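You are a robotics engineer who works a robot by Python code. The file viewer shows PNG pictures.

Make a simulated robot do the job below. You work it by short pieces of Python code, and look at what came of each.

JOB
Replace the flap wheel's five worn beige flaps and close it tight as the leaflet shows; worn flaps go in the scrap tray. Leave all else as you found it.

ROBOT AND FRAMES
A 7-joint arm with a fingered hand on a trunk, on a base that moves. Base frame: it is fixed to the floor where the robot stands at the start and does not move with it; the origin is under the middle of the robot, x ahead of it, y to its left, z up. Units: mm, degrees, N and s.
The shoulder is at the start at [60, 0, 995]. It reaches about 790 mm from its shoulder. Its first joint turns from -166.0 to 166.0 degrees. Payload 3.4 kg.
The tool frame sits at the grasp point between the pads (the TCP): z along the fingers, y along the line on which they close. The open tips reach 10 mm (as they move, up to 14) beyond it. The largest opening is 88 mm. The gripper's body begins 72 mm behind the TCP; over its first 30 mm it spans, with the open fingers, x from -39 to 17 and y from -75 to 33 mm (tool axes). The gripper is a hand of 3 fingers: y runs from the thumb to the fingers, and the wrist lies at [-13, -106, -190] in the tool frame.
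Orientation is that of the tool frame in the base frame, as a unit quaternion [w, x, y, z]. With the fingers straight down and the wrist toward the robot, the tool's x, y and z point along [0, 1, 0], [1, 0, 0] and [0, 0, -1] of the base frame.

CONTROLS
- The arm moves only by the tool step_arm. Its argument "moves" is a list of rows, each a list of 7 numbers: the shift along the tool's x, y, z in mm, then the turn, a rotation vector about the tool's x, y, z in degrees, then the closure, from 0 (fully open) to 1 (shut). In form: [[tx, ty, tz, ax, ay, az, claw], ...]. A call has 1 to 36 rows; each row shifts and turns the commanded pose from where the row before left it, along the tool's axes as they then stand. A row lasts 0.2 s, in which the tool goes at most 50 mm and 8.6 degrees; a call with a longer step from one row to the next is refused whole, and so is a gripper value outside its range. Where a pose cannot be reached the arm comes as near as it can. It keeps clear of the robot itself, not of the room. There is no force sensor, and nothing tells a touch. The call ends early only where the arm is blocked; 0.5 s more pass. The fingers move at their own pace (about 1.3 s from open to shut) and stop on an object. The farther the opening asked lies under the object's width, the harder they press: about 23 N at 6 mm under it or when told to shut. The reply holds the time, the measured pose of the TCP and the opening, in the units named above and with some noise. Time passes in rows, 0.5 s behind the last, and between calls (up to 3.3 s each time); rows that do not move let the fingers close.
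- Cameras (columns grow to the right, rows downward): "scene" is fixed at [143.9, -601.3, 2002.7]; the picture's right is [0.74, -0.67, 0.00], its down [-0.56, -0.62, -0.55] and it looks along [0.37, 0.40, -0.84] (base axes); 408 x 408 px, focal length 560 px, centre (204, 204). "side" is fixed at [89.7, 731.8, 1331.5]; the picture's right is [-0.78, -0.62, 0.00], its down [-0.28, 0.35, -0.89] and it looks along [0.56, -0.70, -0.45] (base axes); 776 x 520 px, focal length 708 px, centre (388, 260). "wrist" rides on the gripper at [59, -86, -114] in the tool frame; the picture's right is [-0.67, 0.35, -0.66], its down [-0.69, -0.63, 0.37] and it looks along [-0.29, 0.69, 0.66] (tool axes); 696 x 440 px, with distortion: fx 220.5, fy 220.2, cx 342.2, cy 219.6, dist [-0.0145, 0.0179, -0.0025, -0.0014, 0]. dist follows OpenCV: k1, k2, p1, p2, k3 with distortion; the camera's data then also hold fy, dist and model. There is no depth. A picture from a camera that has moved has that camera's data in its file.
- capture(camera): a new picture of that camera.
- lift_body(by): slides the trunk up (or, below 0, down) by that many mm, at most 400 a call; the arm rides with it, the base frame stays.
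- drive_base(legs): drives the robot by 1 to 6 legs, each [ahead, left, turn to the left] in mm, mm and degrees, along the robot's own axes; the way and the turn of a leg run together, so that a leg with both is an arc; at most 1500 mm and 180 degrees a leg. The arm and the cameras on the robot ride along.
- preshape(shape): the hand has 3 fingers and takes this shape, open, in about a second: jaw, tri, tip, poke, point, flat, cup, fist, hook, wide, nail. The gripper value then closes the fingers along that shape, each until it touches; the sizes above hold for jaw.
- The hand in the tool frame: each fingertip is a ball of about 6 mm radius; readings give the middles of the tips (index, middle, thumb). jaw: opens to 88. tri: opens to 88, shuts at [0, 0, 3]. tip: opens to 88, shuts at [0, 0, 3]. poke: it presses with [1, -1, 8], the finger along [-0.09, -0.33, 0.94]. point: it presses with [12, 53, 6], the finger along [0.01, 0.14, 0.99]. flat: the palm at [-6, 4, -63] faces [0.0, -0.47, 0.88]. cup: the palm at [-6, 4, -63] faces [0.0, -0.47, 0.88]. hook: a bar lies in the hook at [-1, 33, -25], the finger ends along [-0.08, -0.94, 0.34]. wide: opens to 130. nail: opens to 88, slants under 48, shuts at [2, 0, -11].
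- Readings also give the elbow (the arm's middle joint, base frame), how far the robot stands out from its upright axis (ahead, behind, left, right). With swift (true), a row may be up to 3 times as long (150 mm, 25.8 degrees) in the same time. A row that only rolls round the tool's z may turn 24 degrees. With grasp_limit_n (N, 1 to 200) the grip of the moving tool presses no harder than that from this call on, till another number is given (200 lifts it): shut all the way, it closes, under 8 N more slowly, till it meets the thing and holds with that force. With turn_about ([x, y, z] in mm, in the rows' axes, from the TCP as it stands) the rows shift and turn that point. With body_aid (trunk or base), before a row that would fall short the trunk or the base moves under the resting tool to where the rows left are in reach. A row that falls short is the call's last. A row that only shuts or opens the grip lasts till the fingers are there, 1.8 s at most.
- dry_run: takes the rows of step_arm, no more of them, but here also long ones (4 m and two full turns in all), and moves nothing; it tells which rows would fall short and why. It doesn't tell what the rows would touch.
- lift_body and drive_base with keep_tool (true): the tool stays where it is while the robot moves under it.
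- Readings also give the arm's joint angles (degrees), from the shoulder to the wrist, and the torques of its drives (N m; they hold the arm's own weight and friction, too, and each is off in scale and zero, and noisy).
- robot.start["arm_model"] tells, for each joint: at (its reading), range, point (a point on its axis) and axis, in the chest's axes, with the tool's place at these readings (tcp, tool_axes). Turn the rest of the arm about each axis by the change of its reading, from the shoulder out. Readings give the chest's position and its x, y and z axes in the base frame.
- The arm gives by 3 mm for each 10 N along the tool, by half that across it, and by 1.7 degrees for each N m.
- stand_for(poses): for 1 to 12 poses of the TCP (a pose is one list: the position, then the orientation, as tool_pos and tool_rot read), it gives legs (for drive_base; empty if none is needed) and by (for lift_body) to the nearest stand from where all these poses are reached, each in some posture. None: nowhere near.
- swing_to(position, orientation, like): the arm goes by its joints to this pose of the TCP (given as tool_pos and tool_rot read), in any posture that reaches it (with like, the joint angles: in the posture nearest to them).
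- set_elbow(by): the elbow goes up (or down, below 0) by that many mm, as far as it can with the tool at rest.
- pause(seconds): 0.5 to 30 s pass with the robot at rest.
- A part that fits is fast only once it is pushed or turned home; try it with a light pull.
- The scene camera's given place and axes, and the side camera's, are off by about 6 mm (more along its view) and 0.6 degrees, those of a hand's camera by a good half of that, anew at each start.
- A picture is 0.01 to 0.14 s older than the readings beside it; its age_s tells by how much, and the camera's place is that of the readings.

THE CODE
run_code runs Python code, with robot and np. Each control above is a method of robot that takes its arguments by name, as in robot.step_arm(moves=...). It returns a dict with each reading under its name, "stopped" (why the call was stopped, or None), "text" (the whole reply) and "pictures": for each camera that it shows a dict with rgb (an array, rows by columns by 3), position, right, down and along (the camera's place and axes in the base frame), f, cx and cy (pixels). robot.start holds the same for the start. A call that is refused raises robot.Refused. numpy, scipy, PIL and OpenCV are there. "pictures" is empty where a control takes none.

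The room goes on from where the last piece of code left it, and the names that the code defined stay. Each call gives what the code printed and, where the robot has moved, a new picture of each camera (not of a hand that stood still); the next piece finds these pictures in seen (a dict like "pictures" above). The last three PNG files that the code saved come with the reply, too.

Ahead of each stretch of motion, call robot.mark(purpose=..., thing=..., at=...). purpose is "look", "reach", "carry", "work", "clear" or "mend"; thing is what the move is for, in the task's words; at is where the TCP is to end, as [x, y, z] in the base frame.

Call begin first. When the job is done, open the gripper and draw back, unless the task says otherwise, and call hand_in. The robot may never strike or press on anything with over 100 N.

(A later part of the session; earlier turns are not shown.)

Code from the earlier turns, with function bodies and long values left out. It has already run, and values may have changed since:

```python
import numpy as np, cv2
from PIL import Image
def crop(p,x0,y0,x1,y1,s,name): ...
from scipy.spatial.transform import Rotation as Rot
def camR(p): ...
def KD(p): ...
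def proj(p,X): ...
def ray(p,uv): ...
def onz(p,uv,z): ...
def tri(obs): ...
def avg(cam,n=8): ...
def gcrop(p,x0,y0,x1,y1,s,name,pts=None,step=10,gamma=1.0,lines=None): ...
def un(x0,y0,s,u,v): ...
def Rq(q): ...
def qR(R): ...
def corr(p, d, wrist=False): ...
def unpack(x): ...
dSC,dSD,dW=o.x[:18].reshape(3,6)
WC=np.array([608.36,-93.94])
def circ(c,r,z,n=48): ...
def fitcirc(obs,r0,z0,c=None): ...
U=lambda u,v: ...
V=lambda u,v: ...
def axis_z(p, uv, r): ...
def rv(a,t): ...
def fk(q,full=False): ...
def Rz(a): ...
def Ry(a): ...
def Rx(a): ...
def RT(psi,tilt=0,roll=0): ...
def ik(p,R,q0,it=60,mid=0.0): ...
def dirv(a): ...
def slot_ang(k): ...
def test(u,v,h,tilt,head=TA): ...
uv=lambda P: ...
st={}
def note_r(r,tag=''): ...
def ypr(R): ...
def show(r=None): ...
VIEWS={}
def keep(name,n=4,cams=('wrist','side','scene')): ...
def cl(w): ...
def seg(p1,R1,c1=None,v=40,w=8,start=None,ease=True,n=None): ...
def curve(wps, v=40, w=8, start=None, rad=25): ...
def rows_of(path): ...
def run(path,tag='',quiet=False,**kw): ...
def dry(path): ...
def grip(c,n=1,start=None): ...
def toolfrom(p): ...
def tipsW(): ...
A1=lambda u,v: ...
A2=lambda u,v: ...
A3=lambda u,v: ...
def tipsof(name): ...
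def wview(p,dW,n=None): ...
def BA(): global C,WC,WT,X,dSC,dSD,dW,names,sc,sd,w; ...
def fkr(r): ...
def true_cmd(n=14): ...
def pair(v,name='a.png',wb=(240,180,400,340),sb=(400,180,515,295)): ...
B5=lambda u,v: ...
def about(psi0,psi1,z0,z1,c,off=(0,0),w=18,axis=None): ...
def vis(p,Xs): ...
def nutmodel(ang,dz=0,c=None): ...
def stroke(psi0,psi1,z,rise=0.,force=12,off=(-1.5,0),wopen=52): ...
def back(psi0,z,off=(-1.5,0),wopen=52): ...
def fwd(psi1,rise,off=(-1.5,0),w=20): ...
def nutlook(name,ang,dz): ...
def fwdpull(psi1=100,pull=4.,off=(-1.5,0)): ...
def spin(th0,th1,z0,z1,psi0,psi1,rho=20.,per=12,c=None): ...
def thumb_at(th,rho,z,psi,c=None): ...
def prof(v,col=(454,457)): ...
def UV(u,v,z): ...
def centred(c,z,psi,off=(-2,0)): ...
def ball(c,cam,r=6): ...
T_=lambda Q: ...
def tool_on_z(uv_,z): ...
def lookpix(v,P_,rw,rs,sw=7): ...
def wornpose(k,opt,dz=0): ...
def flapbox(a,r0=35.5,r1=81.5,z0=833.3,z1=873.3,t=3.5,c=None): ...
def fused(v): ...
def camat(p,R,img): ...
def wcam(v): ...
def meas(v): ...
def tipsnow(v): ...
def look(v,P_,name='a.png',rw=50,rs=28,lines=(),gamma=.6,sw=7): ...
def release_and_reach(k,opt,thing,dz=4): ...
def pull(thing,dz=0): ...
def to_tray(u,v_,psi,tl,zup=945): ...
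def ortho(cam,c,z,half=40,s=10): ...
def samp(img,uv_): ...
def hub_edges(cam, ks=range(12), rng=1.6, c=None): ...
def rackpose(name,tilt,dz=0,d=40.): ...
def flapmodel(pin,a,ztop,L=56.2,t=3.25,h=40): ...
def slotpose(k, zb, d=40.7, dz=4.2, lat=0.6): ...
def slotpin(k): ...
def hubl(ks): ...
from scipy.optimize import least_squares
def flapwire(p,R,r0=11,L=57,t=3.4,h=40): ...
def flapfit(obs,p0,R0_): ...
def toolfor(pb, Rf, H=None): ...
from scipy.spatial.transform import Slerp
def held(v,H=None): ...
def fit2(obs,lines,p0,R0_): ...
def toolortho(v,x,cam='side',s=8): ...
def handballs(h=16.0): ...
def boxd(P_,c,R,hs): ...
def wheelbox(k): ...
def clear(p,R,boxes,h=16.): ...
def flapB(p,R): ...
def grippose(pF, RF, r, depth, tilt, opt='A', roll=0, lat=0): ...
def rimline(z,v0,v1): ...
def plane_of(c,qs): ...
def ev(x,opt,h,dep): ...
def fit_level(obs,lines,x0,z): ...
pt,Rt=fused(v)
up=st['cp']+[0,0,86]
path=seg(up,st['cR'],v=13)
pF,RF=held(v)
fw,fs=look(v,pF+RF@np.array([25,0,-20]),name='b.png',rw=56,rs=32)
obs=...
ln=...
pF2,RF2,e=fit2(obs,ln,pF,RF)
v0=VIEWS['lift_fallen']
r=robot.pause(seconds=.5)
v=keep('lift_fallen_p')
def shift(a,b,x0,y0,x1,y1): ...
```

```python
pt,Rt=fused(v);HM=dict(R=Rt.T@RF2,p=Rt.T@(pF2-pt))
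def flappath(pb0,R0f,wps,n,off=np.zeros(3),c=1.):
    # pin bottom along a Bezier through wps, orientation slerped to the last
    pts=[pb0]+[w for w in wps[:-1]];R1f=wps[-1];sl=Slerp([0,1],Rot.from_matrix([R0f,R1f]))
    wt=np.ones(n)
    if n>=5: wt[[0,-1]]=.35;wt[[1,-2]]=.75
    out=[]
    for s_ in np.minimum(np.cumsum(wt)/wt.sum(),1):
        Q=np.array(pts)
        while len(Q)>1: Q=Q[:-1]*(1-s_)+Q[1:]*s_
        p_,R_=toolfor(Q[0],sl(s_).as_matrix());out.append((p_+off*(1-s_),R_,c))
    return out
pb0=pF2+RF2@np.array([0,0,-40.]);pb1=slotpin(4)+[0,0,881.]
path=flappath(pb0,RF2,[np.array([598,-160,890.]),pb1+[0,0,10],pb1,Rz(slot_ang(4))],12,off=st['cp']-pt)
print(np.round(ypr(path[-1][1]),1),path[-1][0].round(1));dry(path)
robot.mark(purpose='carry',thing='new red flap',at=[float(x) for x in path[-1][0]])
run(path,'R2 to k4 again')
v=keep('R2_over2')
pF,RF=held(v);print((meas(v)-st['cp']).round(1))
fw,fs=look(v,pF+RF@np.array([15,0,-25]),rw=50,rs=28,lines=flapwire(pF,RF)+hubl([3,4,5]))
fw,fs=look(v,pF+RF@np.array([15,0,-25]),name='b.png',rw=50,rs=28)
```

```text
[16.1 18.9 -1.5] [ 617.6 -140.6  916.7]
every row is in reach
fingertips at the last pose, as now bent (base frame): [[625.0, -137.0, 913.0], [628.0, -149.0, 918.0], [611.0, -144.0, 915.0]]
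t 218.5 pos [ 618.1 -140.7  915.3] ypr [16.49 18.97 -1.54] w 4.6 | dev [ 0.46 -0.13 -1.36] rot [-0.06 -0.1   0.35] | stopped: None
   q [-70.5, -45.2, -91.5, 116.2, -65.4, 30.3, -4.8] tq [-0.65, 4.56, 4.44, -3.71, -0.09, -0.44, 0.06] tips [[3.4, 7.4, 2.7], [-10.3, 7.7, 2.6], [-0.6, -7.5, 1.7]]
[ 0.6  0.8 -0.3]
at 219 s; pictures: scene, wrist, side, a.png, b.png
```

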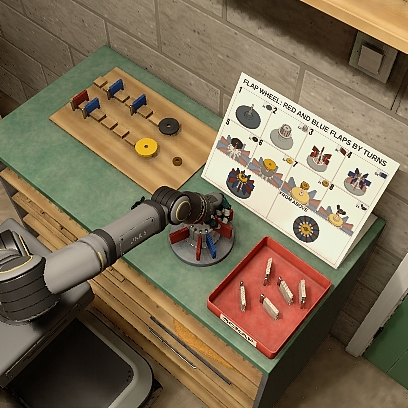

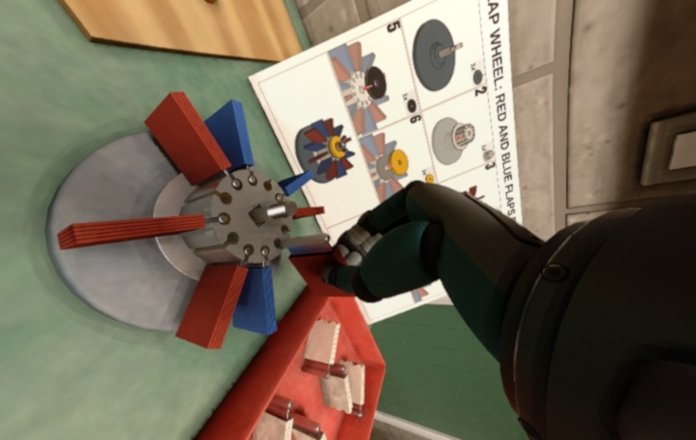

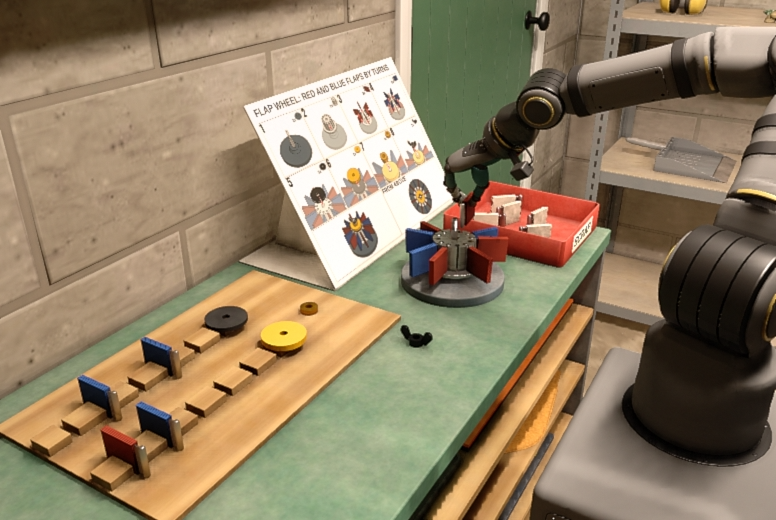

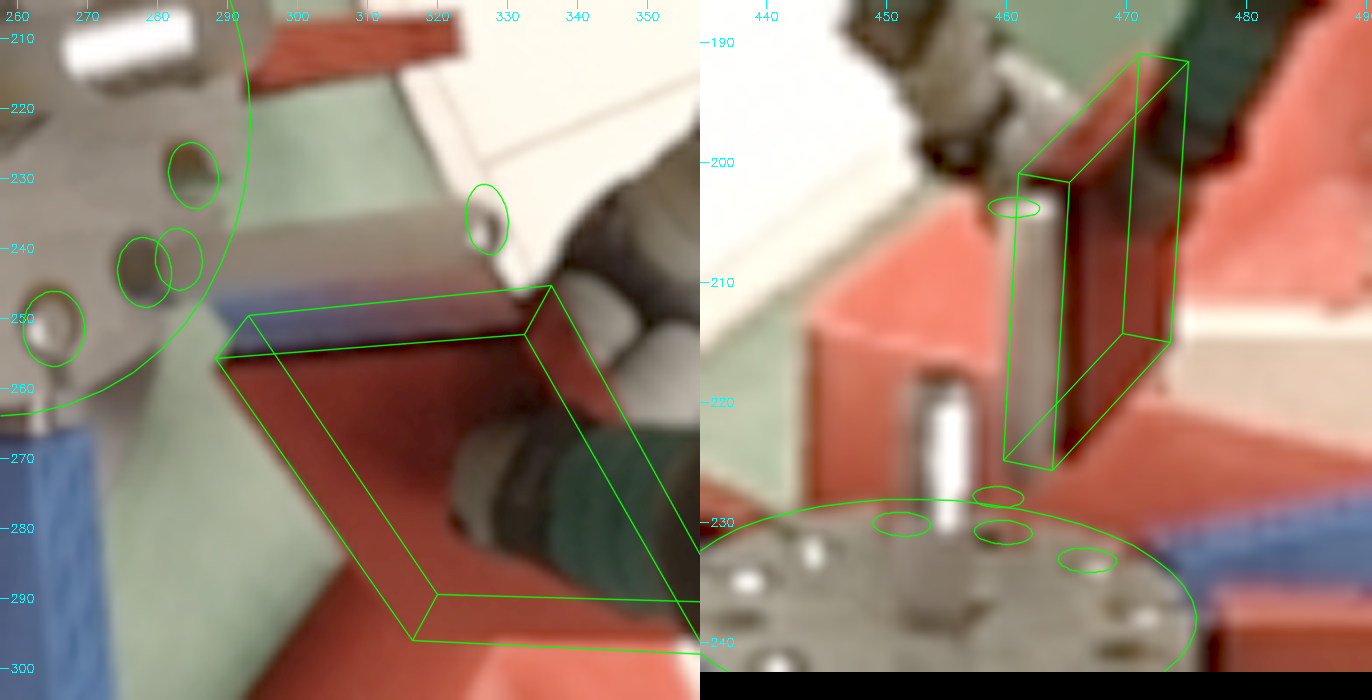

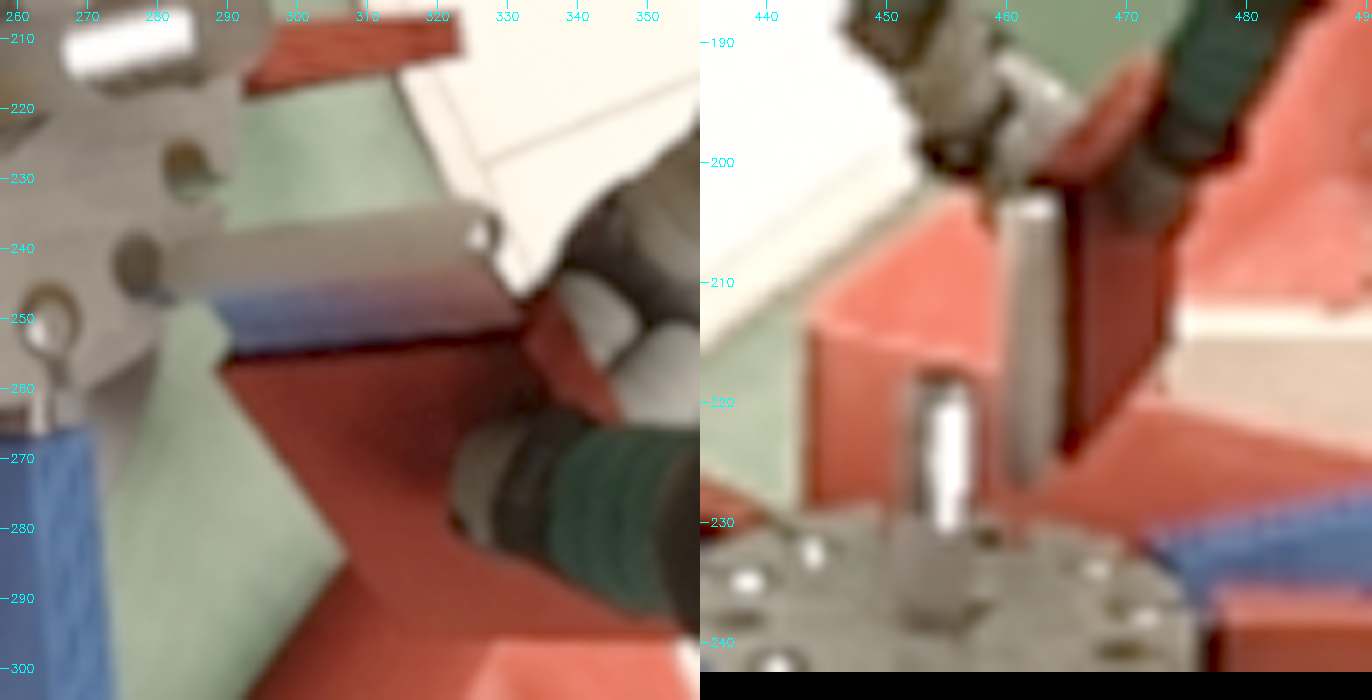

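```python
v=keep('R2_over2',n=12,cams=('wrist','side'))
W=wcam(v);S_=corr(v['side'],dSD)
a=gcrop(W,266,224,338,264,19,None,gamma=.8)
b=gcrop(S_,440,198,480,246,18,None,gamma=.8)
Image.fromarray(a).save('a.png');Image.fromarray(b).save('b.png')
# a standing flap in the rack for the pin's true shape
w=VIEWS['over_R2'];gcrop(corr(w['side'],dSD),125,435,165,485,18,'c.png',gamma=.8);
```

```text
at 219 s; pictures: a.png, b.png, c.png
```

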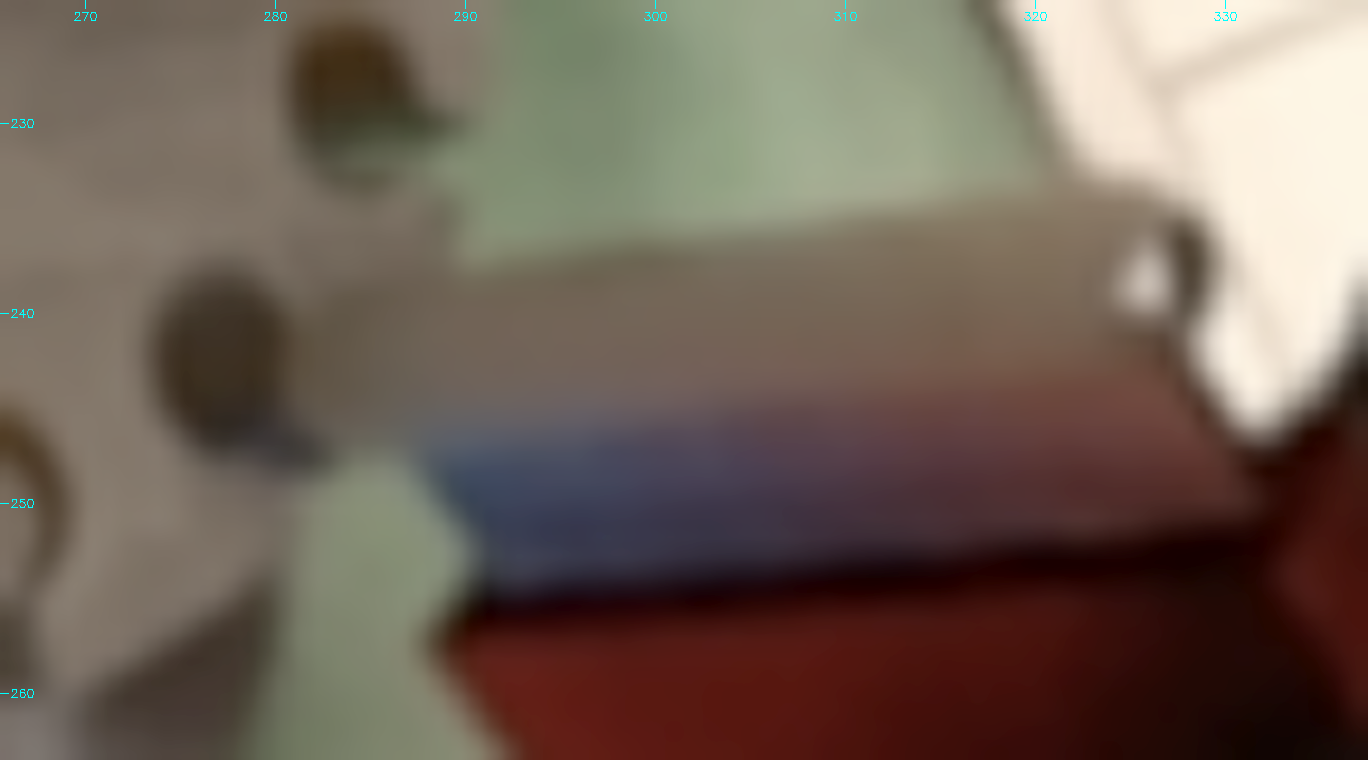

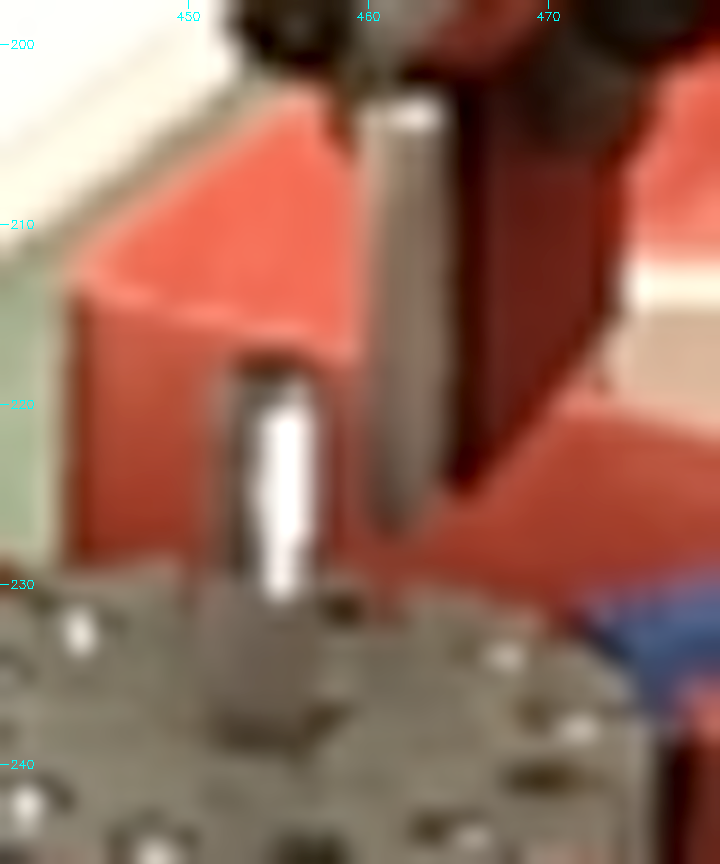

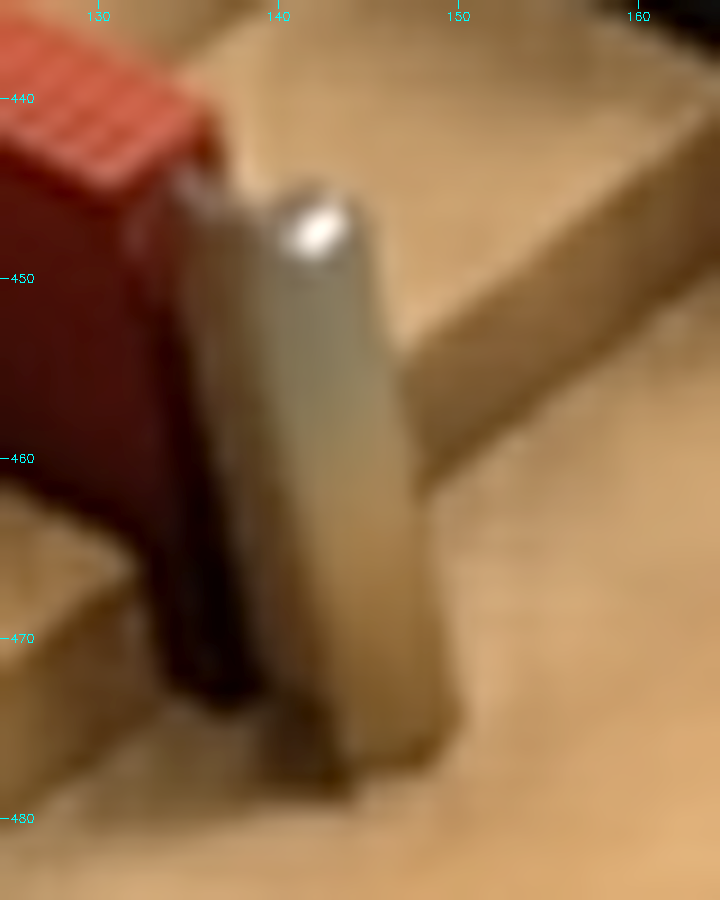

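```python
def shifted(c,du,dv):
    c=dict(c);c['cx']=c['cx']+du;c['cy']=c['cy']+dv;return c
def tie_wrist(W,ks=range(12)):
    # shift of the picture that lays the model's holes on the seen ones
    c=W
    for it in range(3):
        E=hub_edges(c,ks);A=[];b=[]
        for k,P_,g in E:
            cc=slotpin(k)+[0,0,875.6];d=(P_-cc)/np.linalg.norm(P_-cc);M=cc+3.7*d
            t=np.diff(proj(c,[M,M+.1*np.array([-d[1],d[0],0])]),axis=0)[0];n=np.array([t[1],-t[0]])/np.linalg.norm(t)
            q=proj(c,[M,P_,M+.1*d]);sg=np.sign(n@(q[2]-q[0]));n*=sg;A.append(np.r_[n,1]);b.append(n@(q[1]-q[0]))
        A=np.array(A);b=np.array(b);x=least_squares(lambda x:A@x-b,np.zeros(3),loss='soft_l1',f_scale=.3).x
        c=shifted(c,x[0],x[1])
    return c,(round(c['cx']-W['cx'],2),round(c['cy']-W['cy'],2),round(x[2],2),len(E))
W2,info=tie_wrist(W);print(info)
a=gcrop(W2,215,170,300,270,9,None,gamma=.8,lines=[proj(W2,l) for l in hubl(range(12))+[circ(WC,4,907.2)]])
L_=hubl(range(12))+[circ(WC,4,907.2),circ(WC,4,890)]
b=gcrop(S_,425,210,485,260,14,None,gamma=.8,lines=[proj(S_,l) for l in L_])
Image.fromarray(a).save('a.png');Image.fromarray(b).save('b.png')
```

```text
(np.float64(-0.65), np.float64(-0.32), np.float64(0.31), 211)
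at 219 s; pictures: a.png, b.png
```

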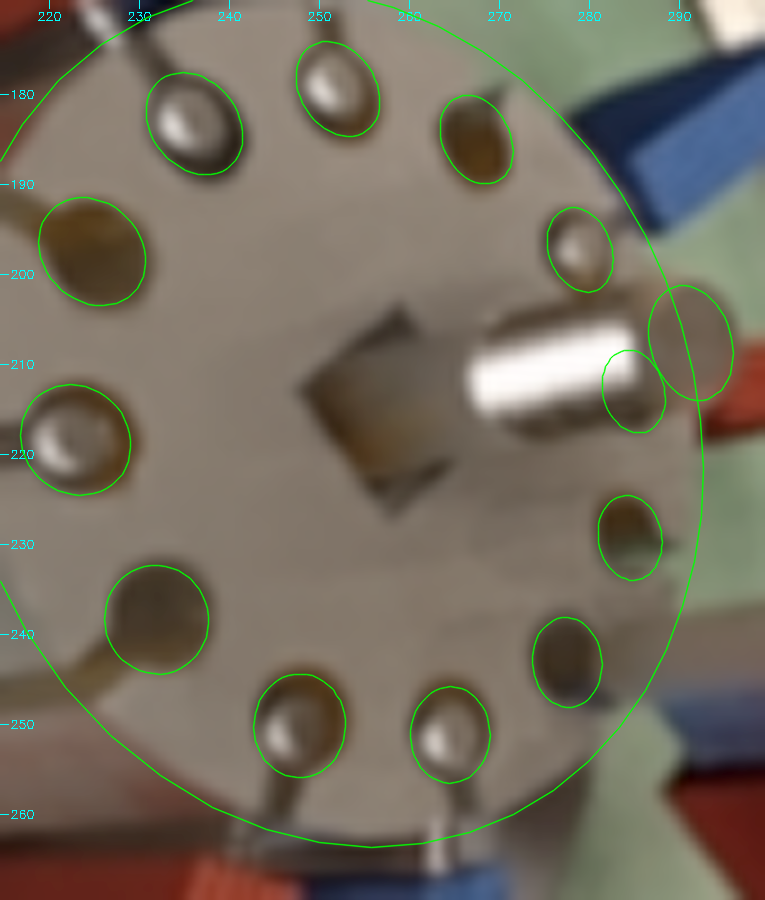

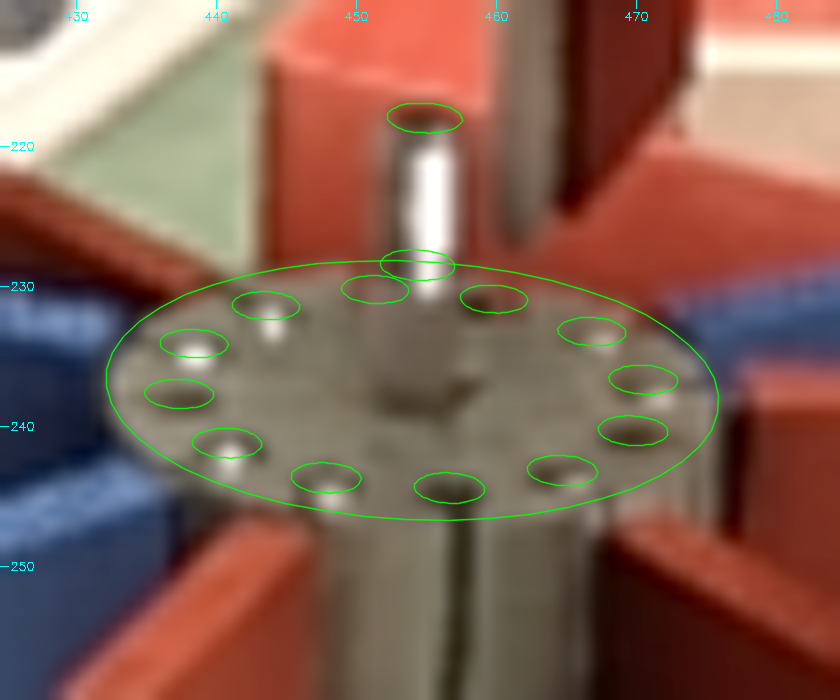

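```python
S2=shifted(S_,0,.5)
fw=lambda a,b:(W2,un(266,224,19,a,b));fs=lambda a,b:(S2,un(440,198,18,a,b))
gw=lambda a,b:(W2,un(258,205,7,a,b))
for nm,a,b in [('top',(1112,283),(398,135)),('bottom',(371,367),(402,497))]:
    P_,e=tri([fw(*a),fs(*b)]);d=P_-slotpin(4);print(nm,P_.round(1),'radial,lateral',(Rz(slot_ang(4)).T@d).round(1),e)
obs=[((0,0,-3.1),fw(1112,283)),((0,0,-36.9),fw(371,367)),((0,0,-3.1),fs(398,135)),((0,0,-36.9),fs(402,497)),((11,-3.5,-40),fw(425,645)),((11,-3.5,-40),fs(474,494))]
ln=[((11,-3.5,-40),(57,-3.5,-40),gw(300,488)),((11,-3.5,-40),(57,-3.5,-40),gw(344,555)),((57,-3.5,-40),(57,-3.5,0),gw(520,641)),((57,-3.5,-40),(57,-3.5,0),gw(640,640)),((11,-3.5,-40),(57,-3.5,-40),fs(580,370)),((57,-3.5,-40),(57,-3.5,0),fs(625,250)),((11,-3.5,-40),(11,-3.5,0),fw(1000,592))]
pF2,RF2,e=fit2(obs,ln,pF,RF);print(e)
def report(p,R,k):
    Rs=Rz(slot_ang(k));pb=p+R@np.array([0,0,-36.9])
    print('tip ball radial,lateral,z',(Rs.T@(pb-slotpin(k))).round(2),'turn (roll,pitch,yaw)',np.degrees(Rot.from_matrix(Rs.T@R).as_rotvec()).round(1))
report(pF2,RF2,4);print([(RF2.T@(t-pF2)).round(1) for t in tipsnow(v)])
Image.fromarray(np.hstack([gcrop(W2,258,205,358,305,7,None,gamma=.6,lines=[proj(W2,l) for l in flapwire(pF2,RF2)]),gcrop(S2,435,186,485,236,14,None,gamma=.6,lines=[proj(S2,l) for l in flapwire(pF2,RF2)])])).save('a.png')
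```

```text
top [ 612.6 -117.9  919.2] radial,lateral [  0.3  -0.8 919.2] [array([ 0.32, -0.13]), array([0.07, 0.13])]
bottom [ 609.5 -116.4  887.5] radial,lateral [ -1.9  -3.5 887.5] [array([ 0.04, -0.02]), array([0.01, 0.01])]
[ 0.4 -0.6 -0.1  0.2  0.3 -0.1 -0.3  0.5 -0.5  0.2 -0.1  0.3 -0.2  0.6  0.1 -0.4  0.3  0.2 -0.3]
tip ball radial,lateral,z [ -1.21  -2.75 886.27] turn (roll,pitch,yaw) [-2.2  1.3  3.6]
[array([21.2,  7.7, -9.5]), array([34. ,  7.7, -4.6]), array([24.7, -7.3, -8.1])]
at 219 s; pictures: a.png
```

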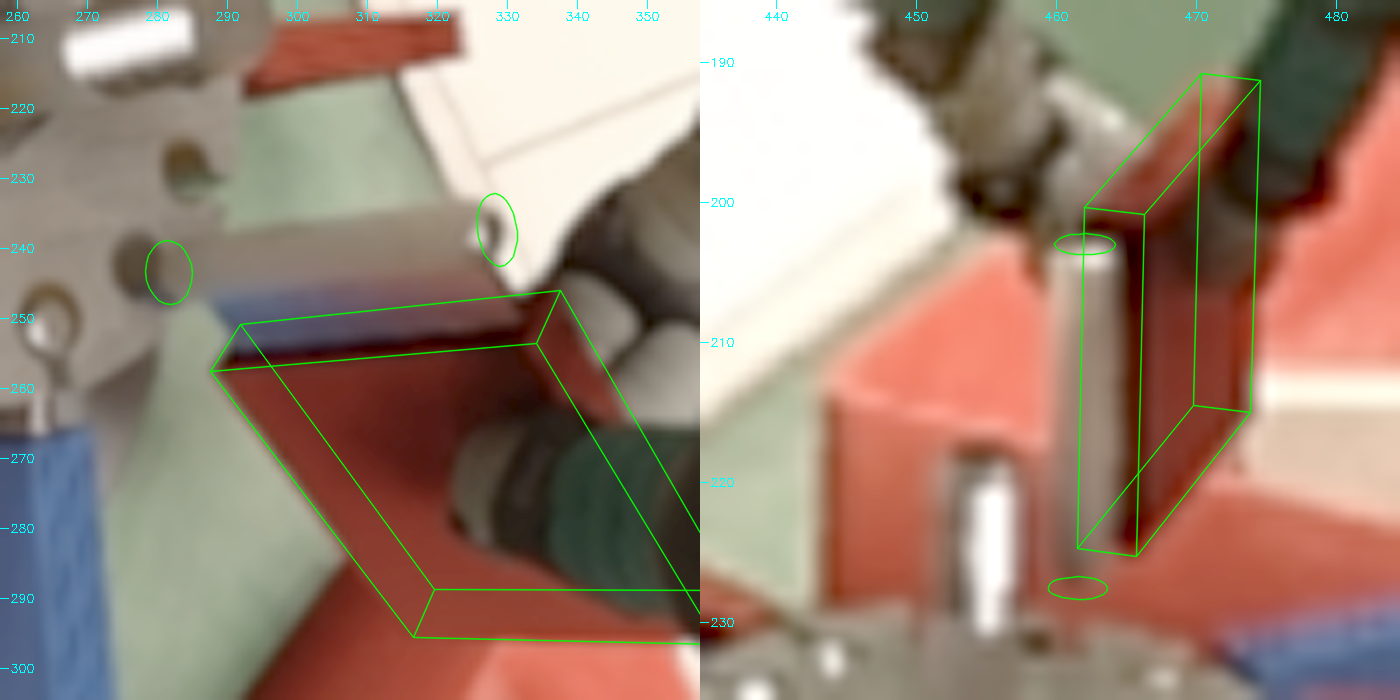

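```python
def fit3(obs,lines,p0,R0_,prior=(40,38,57,11),sig=(1.5,1.5,1.,1.)):
    # as fit2, with the pad's height, the pin's length, the pad's outer and inner ends free
    def sub(m,d):
        m=np.array(m,float);mid=-20.
        if m[0]==0: m[2]=mid+np.sign(m[2]-mid)*(d[1]/2-3.1)
        else: m[2]=mid+np.sign(m[2]-mid)*d[0]/2;m[0]=d[2] if m[0]>30 else d[3]
        return m
    def res(x):
        R=Rot.from_rotvec(x[3:6]).as_matrix()@R0_;p=p0+x[:3];d=x[6:]
        r=[proj(c,p+R@sub(m,d))[0]-q for m,(c,q) in obs]
        for m0,m1,(c,q) in lines:
            a,b=proj(c,[p+R@sub(m0,d),p+R@sub(m1,d)]);t=(b-a)/np.linalg.norm(b-a);r.append([t[0]*(q-a)[1]-t[1]*(q-a)[0]])
        return np.concatenate(r+[.3*(d-prior)/np.array(sig)])
    s=least_squares(res,np.r_[np.zeros(6),prior]);R=Rot.from_rotvec(s.x[3:6]).as_matrix()@R0_
    return p0+s.x[:3],R,s.x[6:].round(1),s.fun.round(1)
ln+= [((11,3.5,0),(57,3.5,0),fs(500,20)),((11,3.5,0),(57,3.5,0),gw(590,358))]
pF2,RF2,d,e=fit3(obs,ln,pF,RF);print(d,e);report(pF2,RF2,4)
print([(RF2.T@(t-pF2)).round(1) for t in tipsnow(v)])
```

```text
[37.5 38.7 55.6 10.7] [ 0.  -0.2  0.1 -0.   0.4  0.1 -0.2  0.1 -0.1 -0.2  0.1 -0.3 -0.4  0.1  0.2 -0.3 -0.  -0.1 -0.2  2.1 -0.7 -0.5  0.1 -0.4 -0.1]
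tip ball radial,lateral,z [ -1.64  -3.18 886.52] turn (roll,pitch,yaw) [-2.9  2.4  2.9]
[array([21. ,  8. , -9.2]), array([33.7,  8.2, -4.1]), array([24.6, -6.9, -7.9])]
at 219 s; pictures: none, as the robot has not moved
```

```python
def correct(v,tip,turn,k,ztip):
    # commanded pose that brings the tip ball (slot axes: radial, lateral, z) over the hole at ztip, upright
    Rs=Rz(slot_ang(k));P0=slotpin(k)+Rs@np.array(tip,float);P1=slotpin(k)+[0,0,ztip]
    D=Rs@Rot.from_rotvec(-np.radians(turn)).as_matrix()@Rs.T
    return P1+D@(st['cp']-P0),D@st['cR'],P1
p1,R1,P1=correct(v,[-1.7,-3.3,887.3],[-3.5,2.8,3.],4,879.8)
print((p1-st['cp']).round(1))
robot.mark(purpose='carry',thing='new red flap',at=[float(x) for x in p1])
run([(p1+[0,0,4],R1,1.),(p1,R1,1.)],'R2 mouth')
v=keep('R2_mouth',n=10,cams=('wrist','side'));print((meas(v)-st['cp']).round(1))
W2,info=tie_wrist(wcam(v));S2=shifted(corr(v['side'],dSD),0,.5);print(info)
def pinlines(c,k,zs):
    return [proj(c,circ(slotpin(k),3.7,875.6)),proj(c,[slotpin(k)+[0,0,z] for z in zs])]
a=gcrop(W2,266,224,338,264,19,None,gamma=.8,lines=pinlines(W2,4,[875.6,879.8,911.7]))
b=gcrop(S2,440,198,480,246,18,None,gamma=.8,lines=pinlines(S2,4,[875.6,879.8,911.7]))
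Image.fromarray(a).save('a.png');Image.fromarray(b).save('b.png')
```

```text
[ 0.2 -0.2 -6.2]
t 219.6 pos [ 618.4 -141.1  911.5] ypr [13.41 21.75 -4.73] w 4.6 | dev [ 0.52 -0.29  1.08] rot [0.04 0.14 0.12] | stopped: None
   q [-69.4, -36.5, -95.1, 120.9, -72.3, 19.7, 7.9] tq [-0.66, 4.39, 3.5, -3.77, -0.21, -0.57, 0.11] tips [[3.4, 7.4, 2.7], [-10.3, 7.7, 2.6], [-0.6, -7.5, 1.7]]
[0.2 0.3 0.9]
(np.float64(-0.44), np.float64(-0.95), np.float64(0.39), 206)
at 220 s; pictures: scene, wrist, side, a.png, b.png
```

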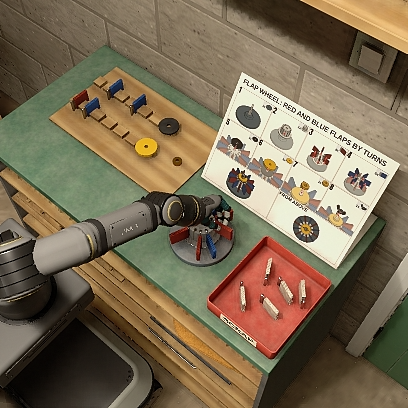

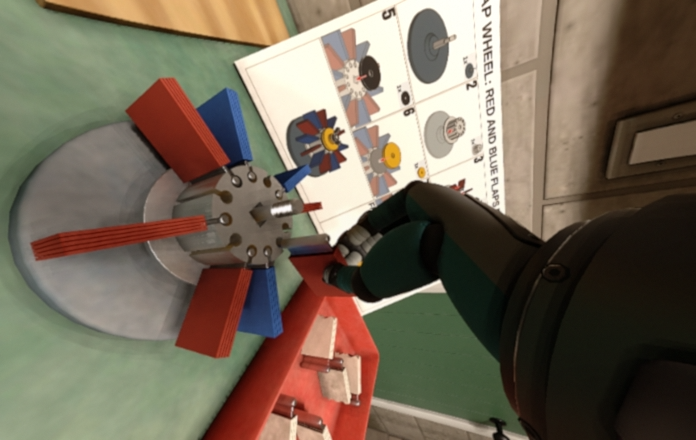

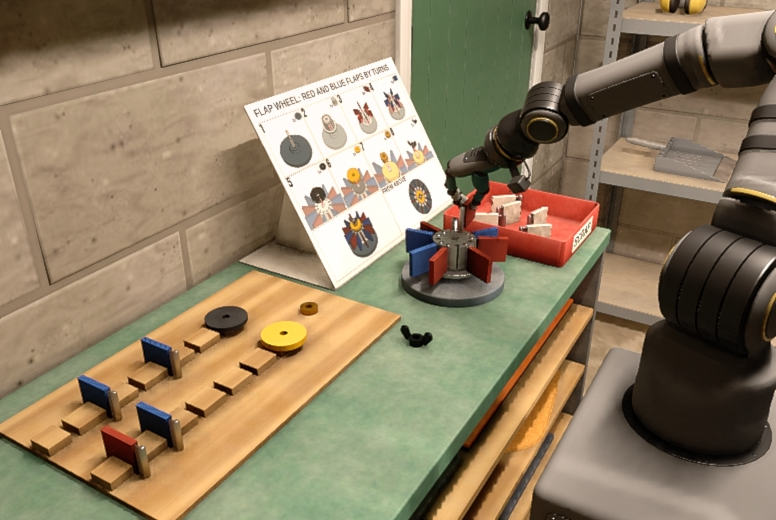

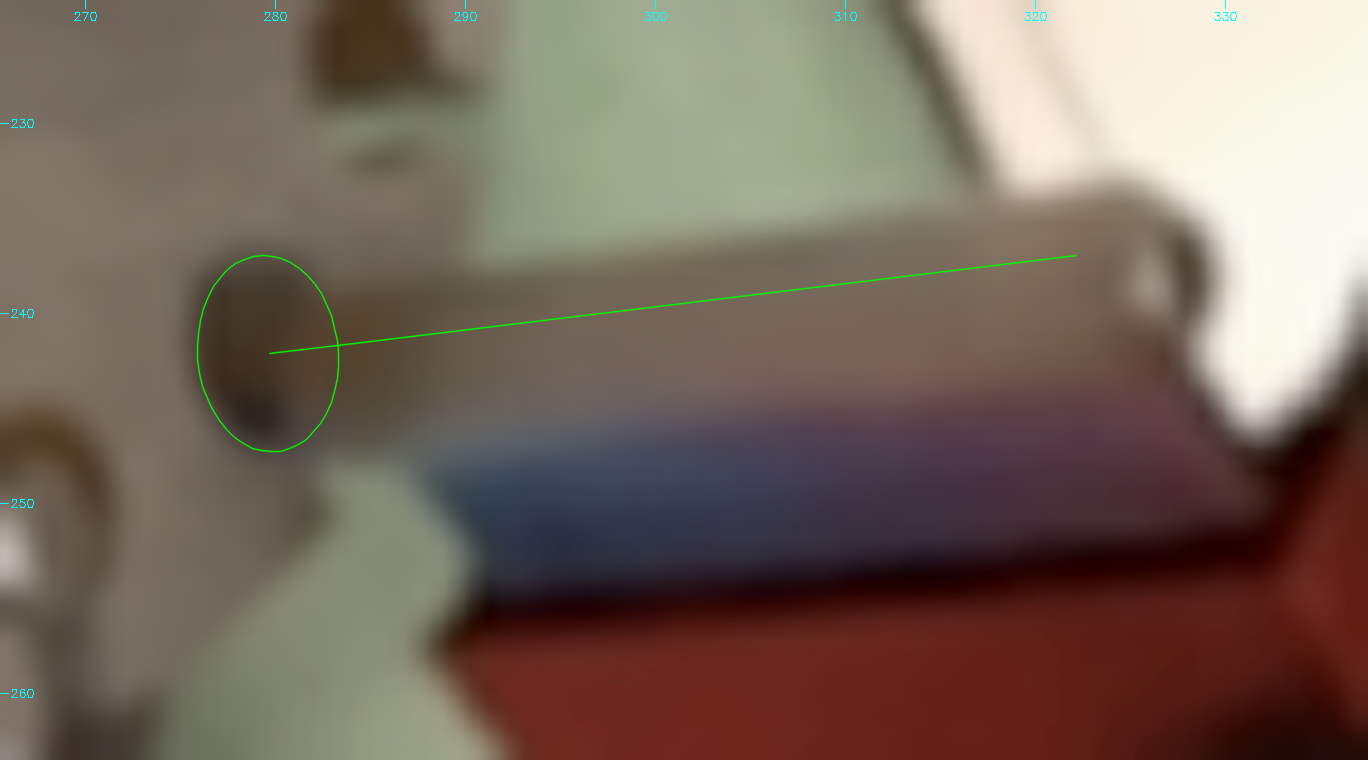

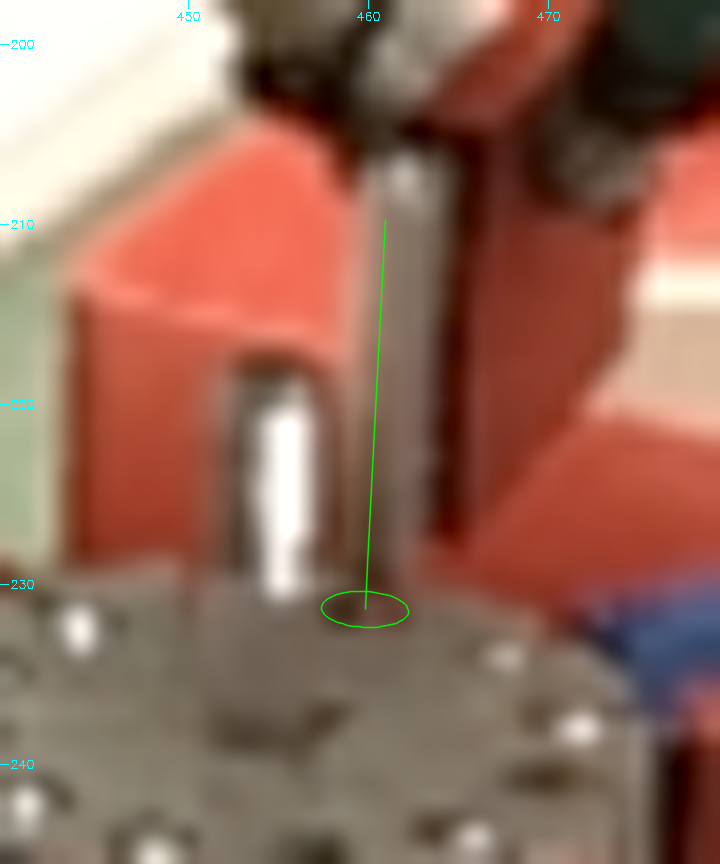

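```python
fw=lambda a,b:(W2,un(266,224,19,a,b));fs=lambda a,b:(S2,un(440,198,18,a,b))
for nm,a,b in [('top',(1112,284),(396,185)),('bottom',(371,371),(378,555))]:
    P_,e=tri([fw(*a),fs(*b)]);d=P_-slotpin(4);print(nm,P_.round(1),'radial,lateral',(Rz(slot_ang(4)).T@d).round(1),e)
pt,Rt=fused(v)
# clearance of the hand on the way down
def spindleB(): return (np.r_[WC,891.],np.eye(3),np.array([4,4,16.2]))
for dz in (15,20,25,30):
    print(dz,np.round(clear(pt-[0,0,dz],Rt,[wheelbox(5),wheelbox(6),wheelbox(2),spindleB()],14.),1),'hub',round(min(max(np.linalg.norm(q[:2]-WC)-33,q[2]-875.6)-r_ for q,r_ in zip(pt-[0,0,dz]+handballs(14.)[:,:3]@Rt.T,handballs(14.)[:,3])),1))
print((pt+Rt@np.array([59,-86,-114.])).round())
```

```text
top [ 612.5 -118.1  914.1] radial,lateral [  0.5  -1.  914.1] [array([ 1.07, -0.33]), array([0.18, 0.43])]
bottom [ 612.9 -118.5  880.4] radial,lateral [  0.9  -0.6 880.4] [array([ 0., -0.]), array([0., 0.])]
15 [17.1 31.3 28.6 32.6] hub 11.6
20 [13.  27.8 25.4 30.6] hub 8.1
25 [ 9.4 24.4 22.1 28.5] hub 7.5
30 [ 5.8 21.3 19.2 26.4] hub 7.4
[505. -68. 988.]
at 220 s; pictures: none, as the robot has not moved
```

```python
Rs=Rz(slot_ang(4));p2=st['cp']+Rs@np.array([-.8,.8,0])
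robot.mark(purpose='work',thing='new red flap',at=[float(x) for x in p2-[0,0,32]])
path=[(p2-[0,0,z],st['cR'],1.) for z in (1.5,4,7.5,12)]
run(path,'R2 in 1')
v=keep('R2_in1',n=6,cams=('wrist','side'));print((meas(v)-st['cp']).round(1))
W2,info=tie_wrist(wcam(v));S2=shifted(corr(v['side'],dSD),0,.5);print(info)
a=gcrop(W2,258,205,358,305,8,None,gamma=.7,lines=pinlines(W2,4,[875.6,900]))
b=gcrop(S2,435,192,485,242,16,None,gamma=.7,lines=pinlines(S2,4,[875.6,900]))
Image.fromarray(np.hstack([a,b])).save('a.png')
```

```text
t 220.7 pos [ 619.2 -140.8  899.4] ypr [13.3  21.64 -4.67] w 4.9 | dev [ 0.72 -0.95  0.98] rot [0.13 0.22 0.02] | stopped: None
   q [-72.1, -34.8, -98.9, 121.4, -74.8, 17.0, 11.4] tq [-0.43, 4.71, 3.41, -3.76, -0.18, -0.56, 0.09] tips [[3.4, 7.4, 2.7], [-9.9, 8.3, 3.4], [-1.9, -7.8, 1.9]]
[0.8 0.  1.1]
(np.float64(-0.7), np.float64(0.28), np.float64(0.44), 200)
at 221 s; pictures: scene, wrist, side, a.png
```

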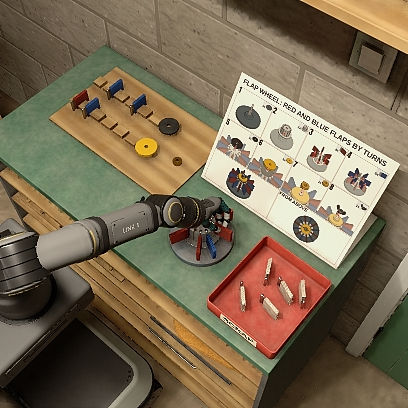

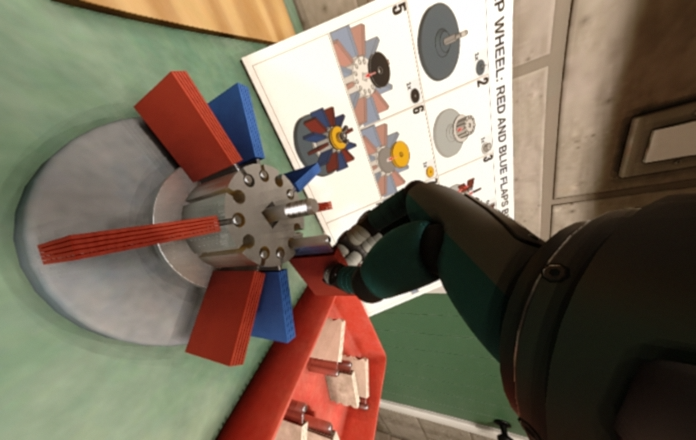

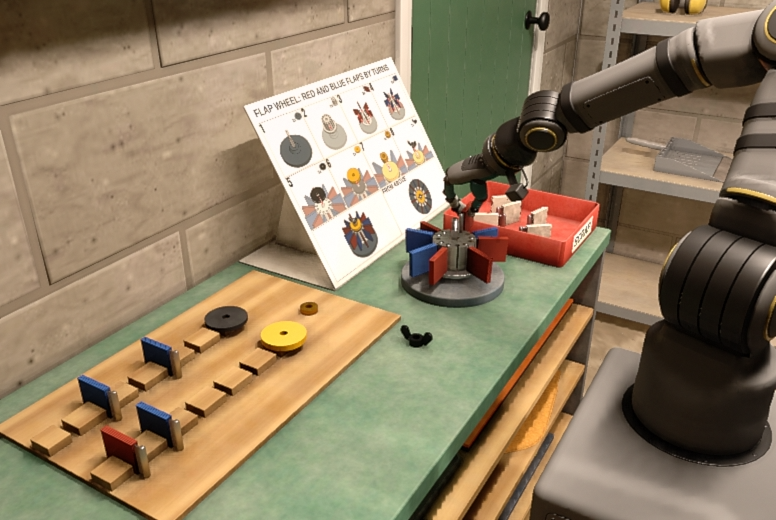

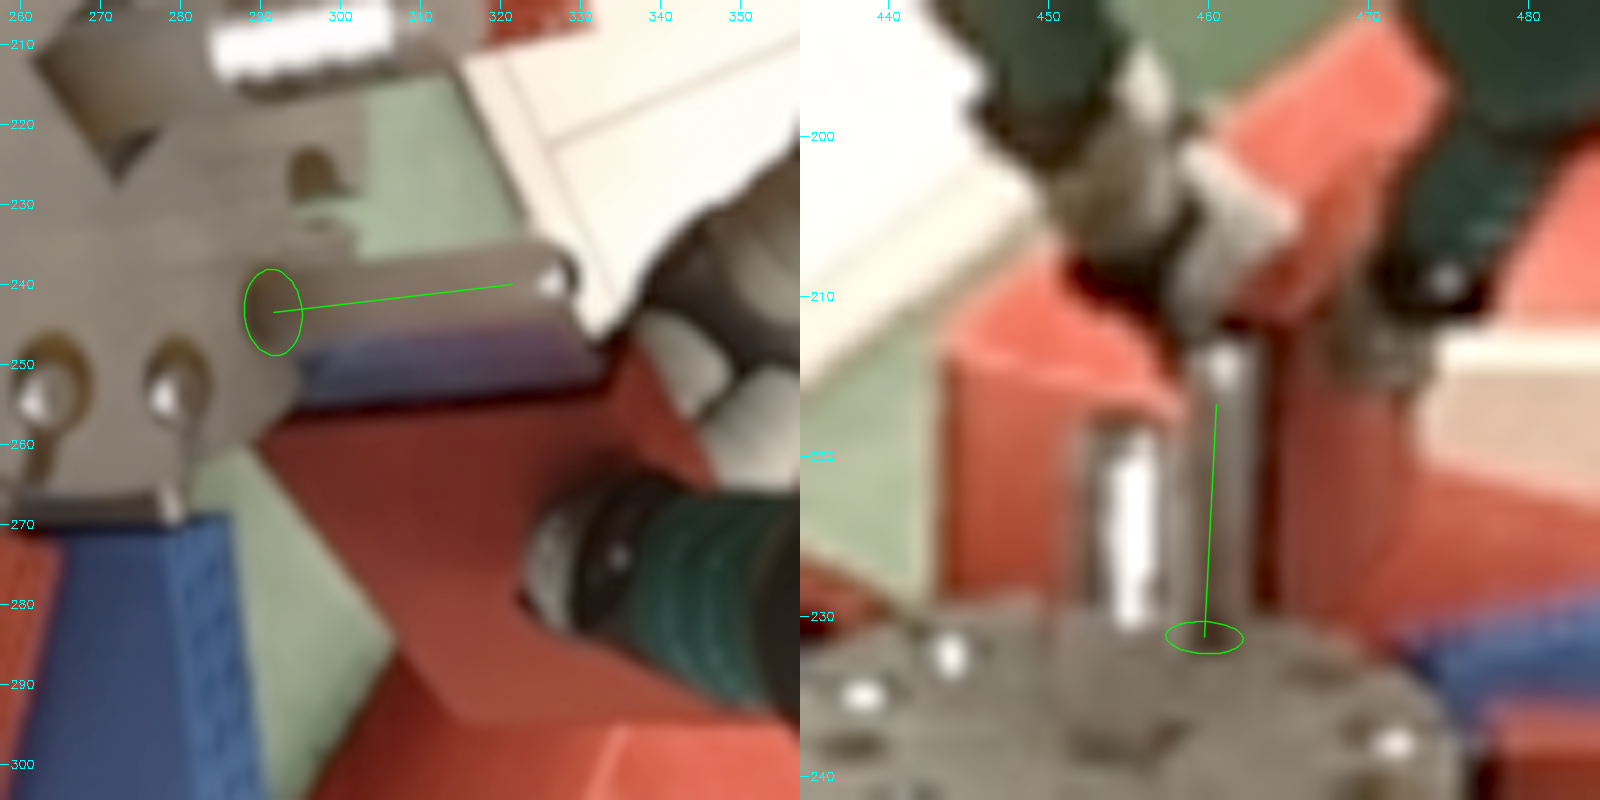

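```python
p3=st['cp']-[0,0,21]
path=seg(p3,st['cR'],v=7);dry(path)
path+=grip(1.,1,path[-1])+grip(cl(17),3,path[-1])
run(path,'R2 in 2')
v=keep('R2_in2',n=6,cams=('wrist','side'));print((meas(v)-st['cp']).round(1))
def seated(k): return flapwire(slotpin(k)+[0,0,873.3],Rz(slot_ang(k)),L=56.2,h=38)
fw,fs=look(v,slotpin(4)+[0,-10,872],rw=50,rs=28,lines=seated(4)[:3]+hubl([4]))
fw,fs=look(v,slotpin(4)+[0,-10,872],name='b.png',rw=50,rs=28)
```

```text
every row is in reach
fingertips at the last pose, as now bent (base frame): [[626.0, -137.0, 875.0], [629.0, -149.0, 879.0], [612.0, -145.0, 876.0]]
t 223.3 pos [ 618.7 -139.4  878.6] ypr [13.3  21.64 -4.67] w 17.6 | dev [0.22 0.45 1.18] rot [0.13 0.22 0.02] | stopped: None
   q [-77.4, -31.4, -107.1, 122.6, -81.9, 11.1, 20.1] tq [-0.56, 4.38, 3.03, -4.17, -0.07, -0.33, 0.03] tips [[5.0, 13.8, 2.7], [-9.7, 14.0, 3.0], [-0.5, -15.2, 1.4]]
[-0.3  0.4  1.6]
at 223 s; pictures: scene, wrist, side, a.png, b.png
```

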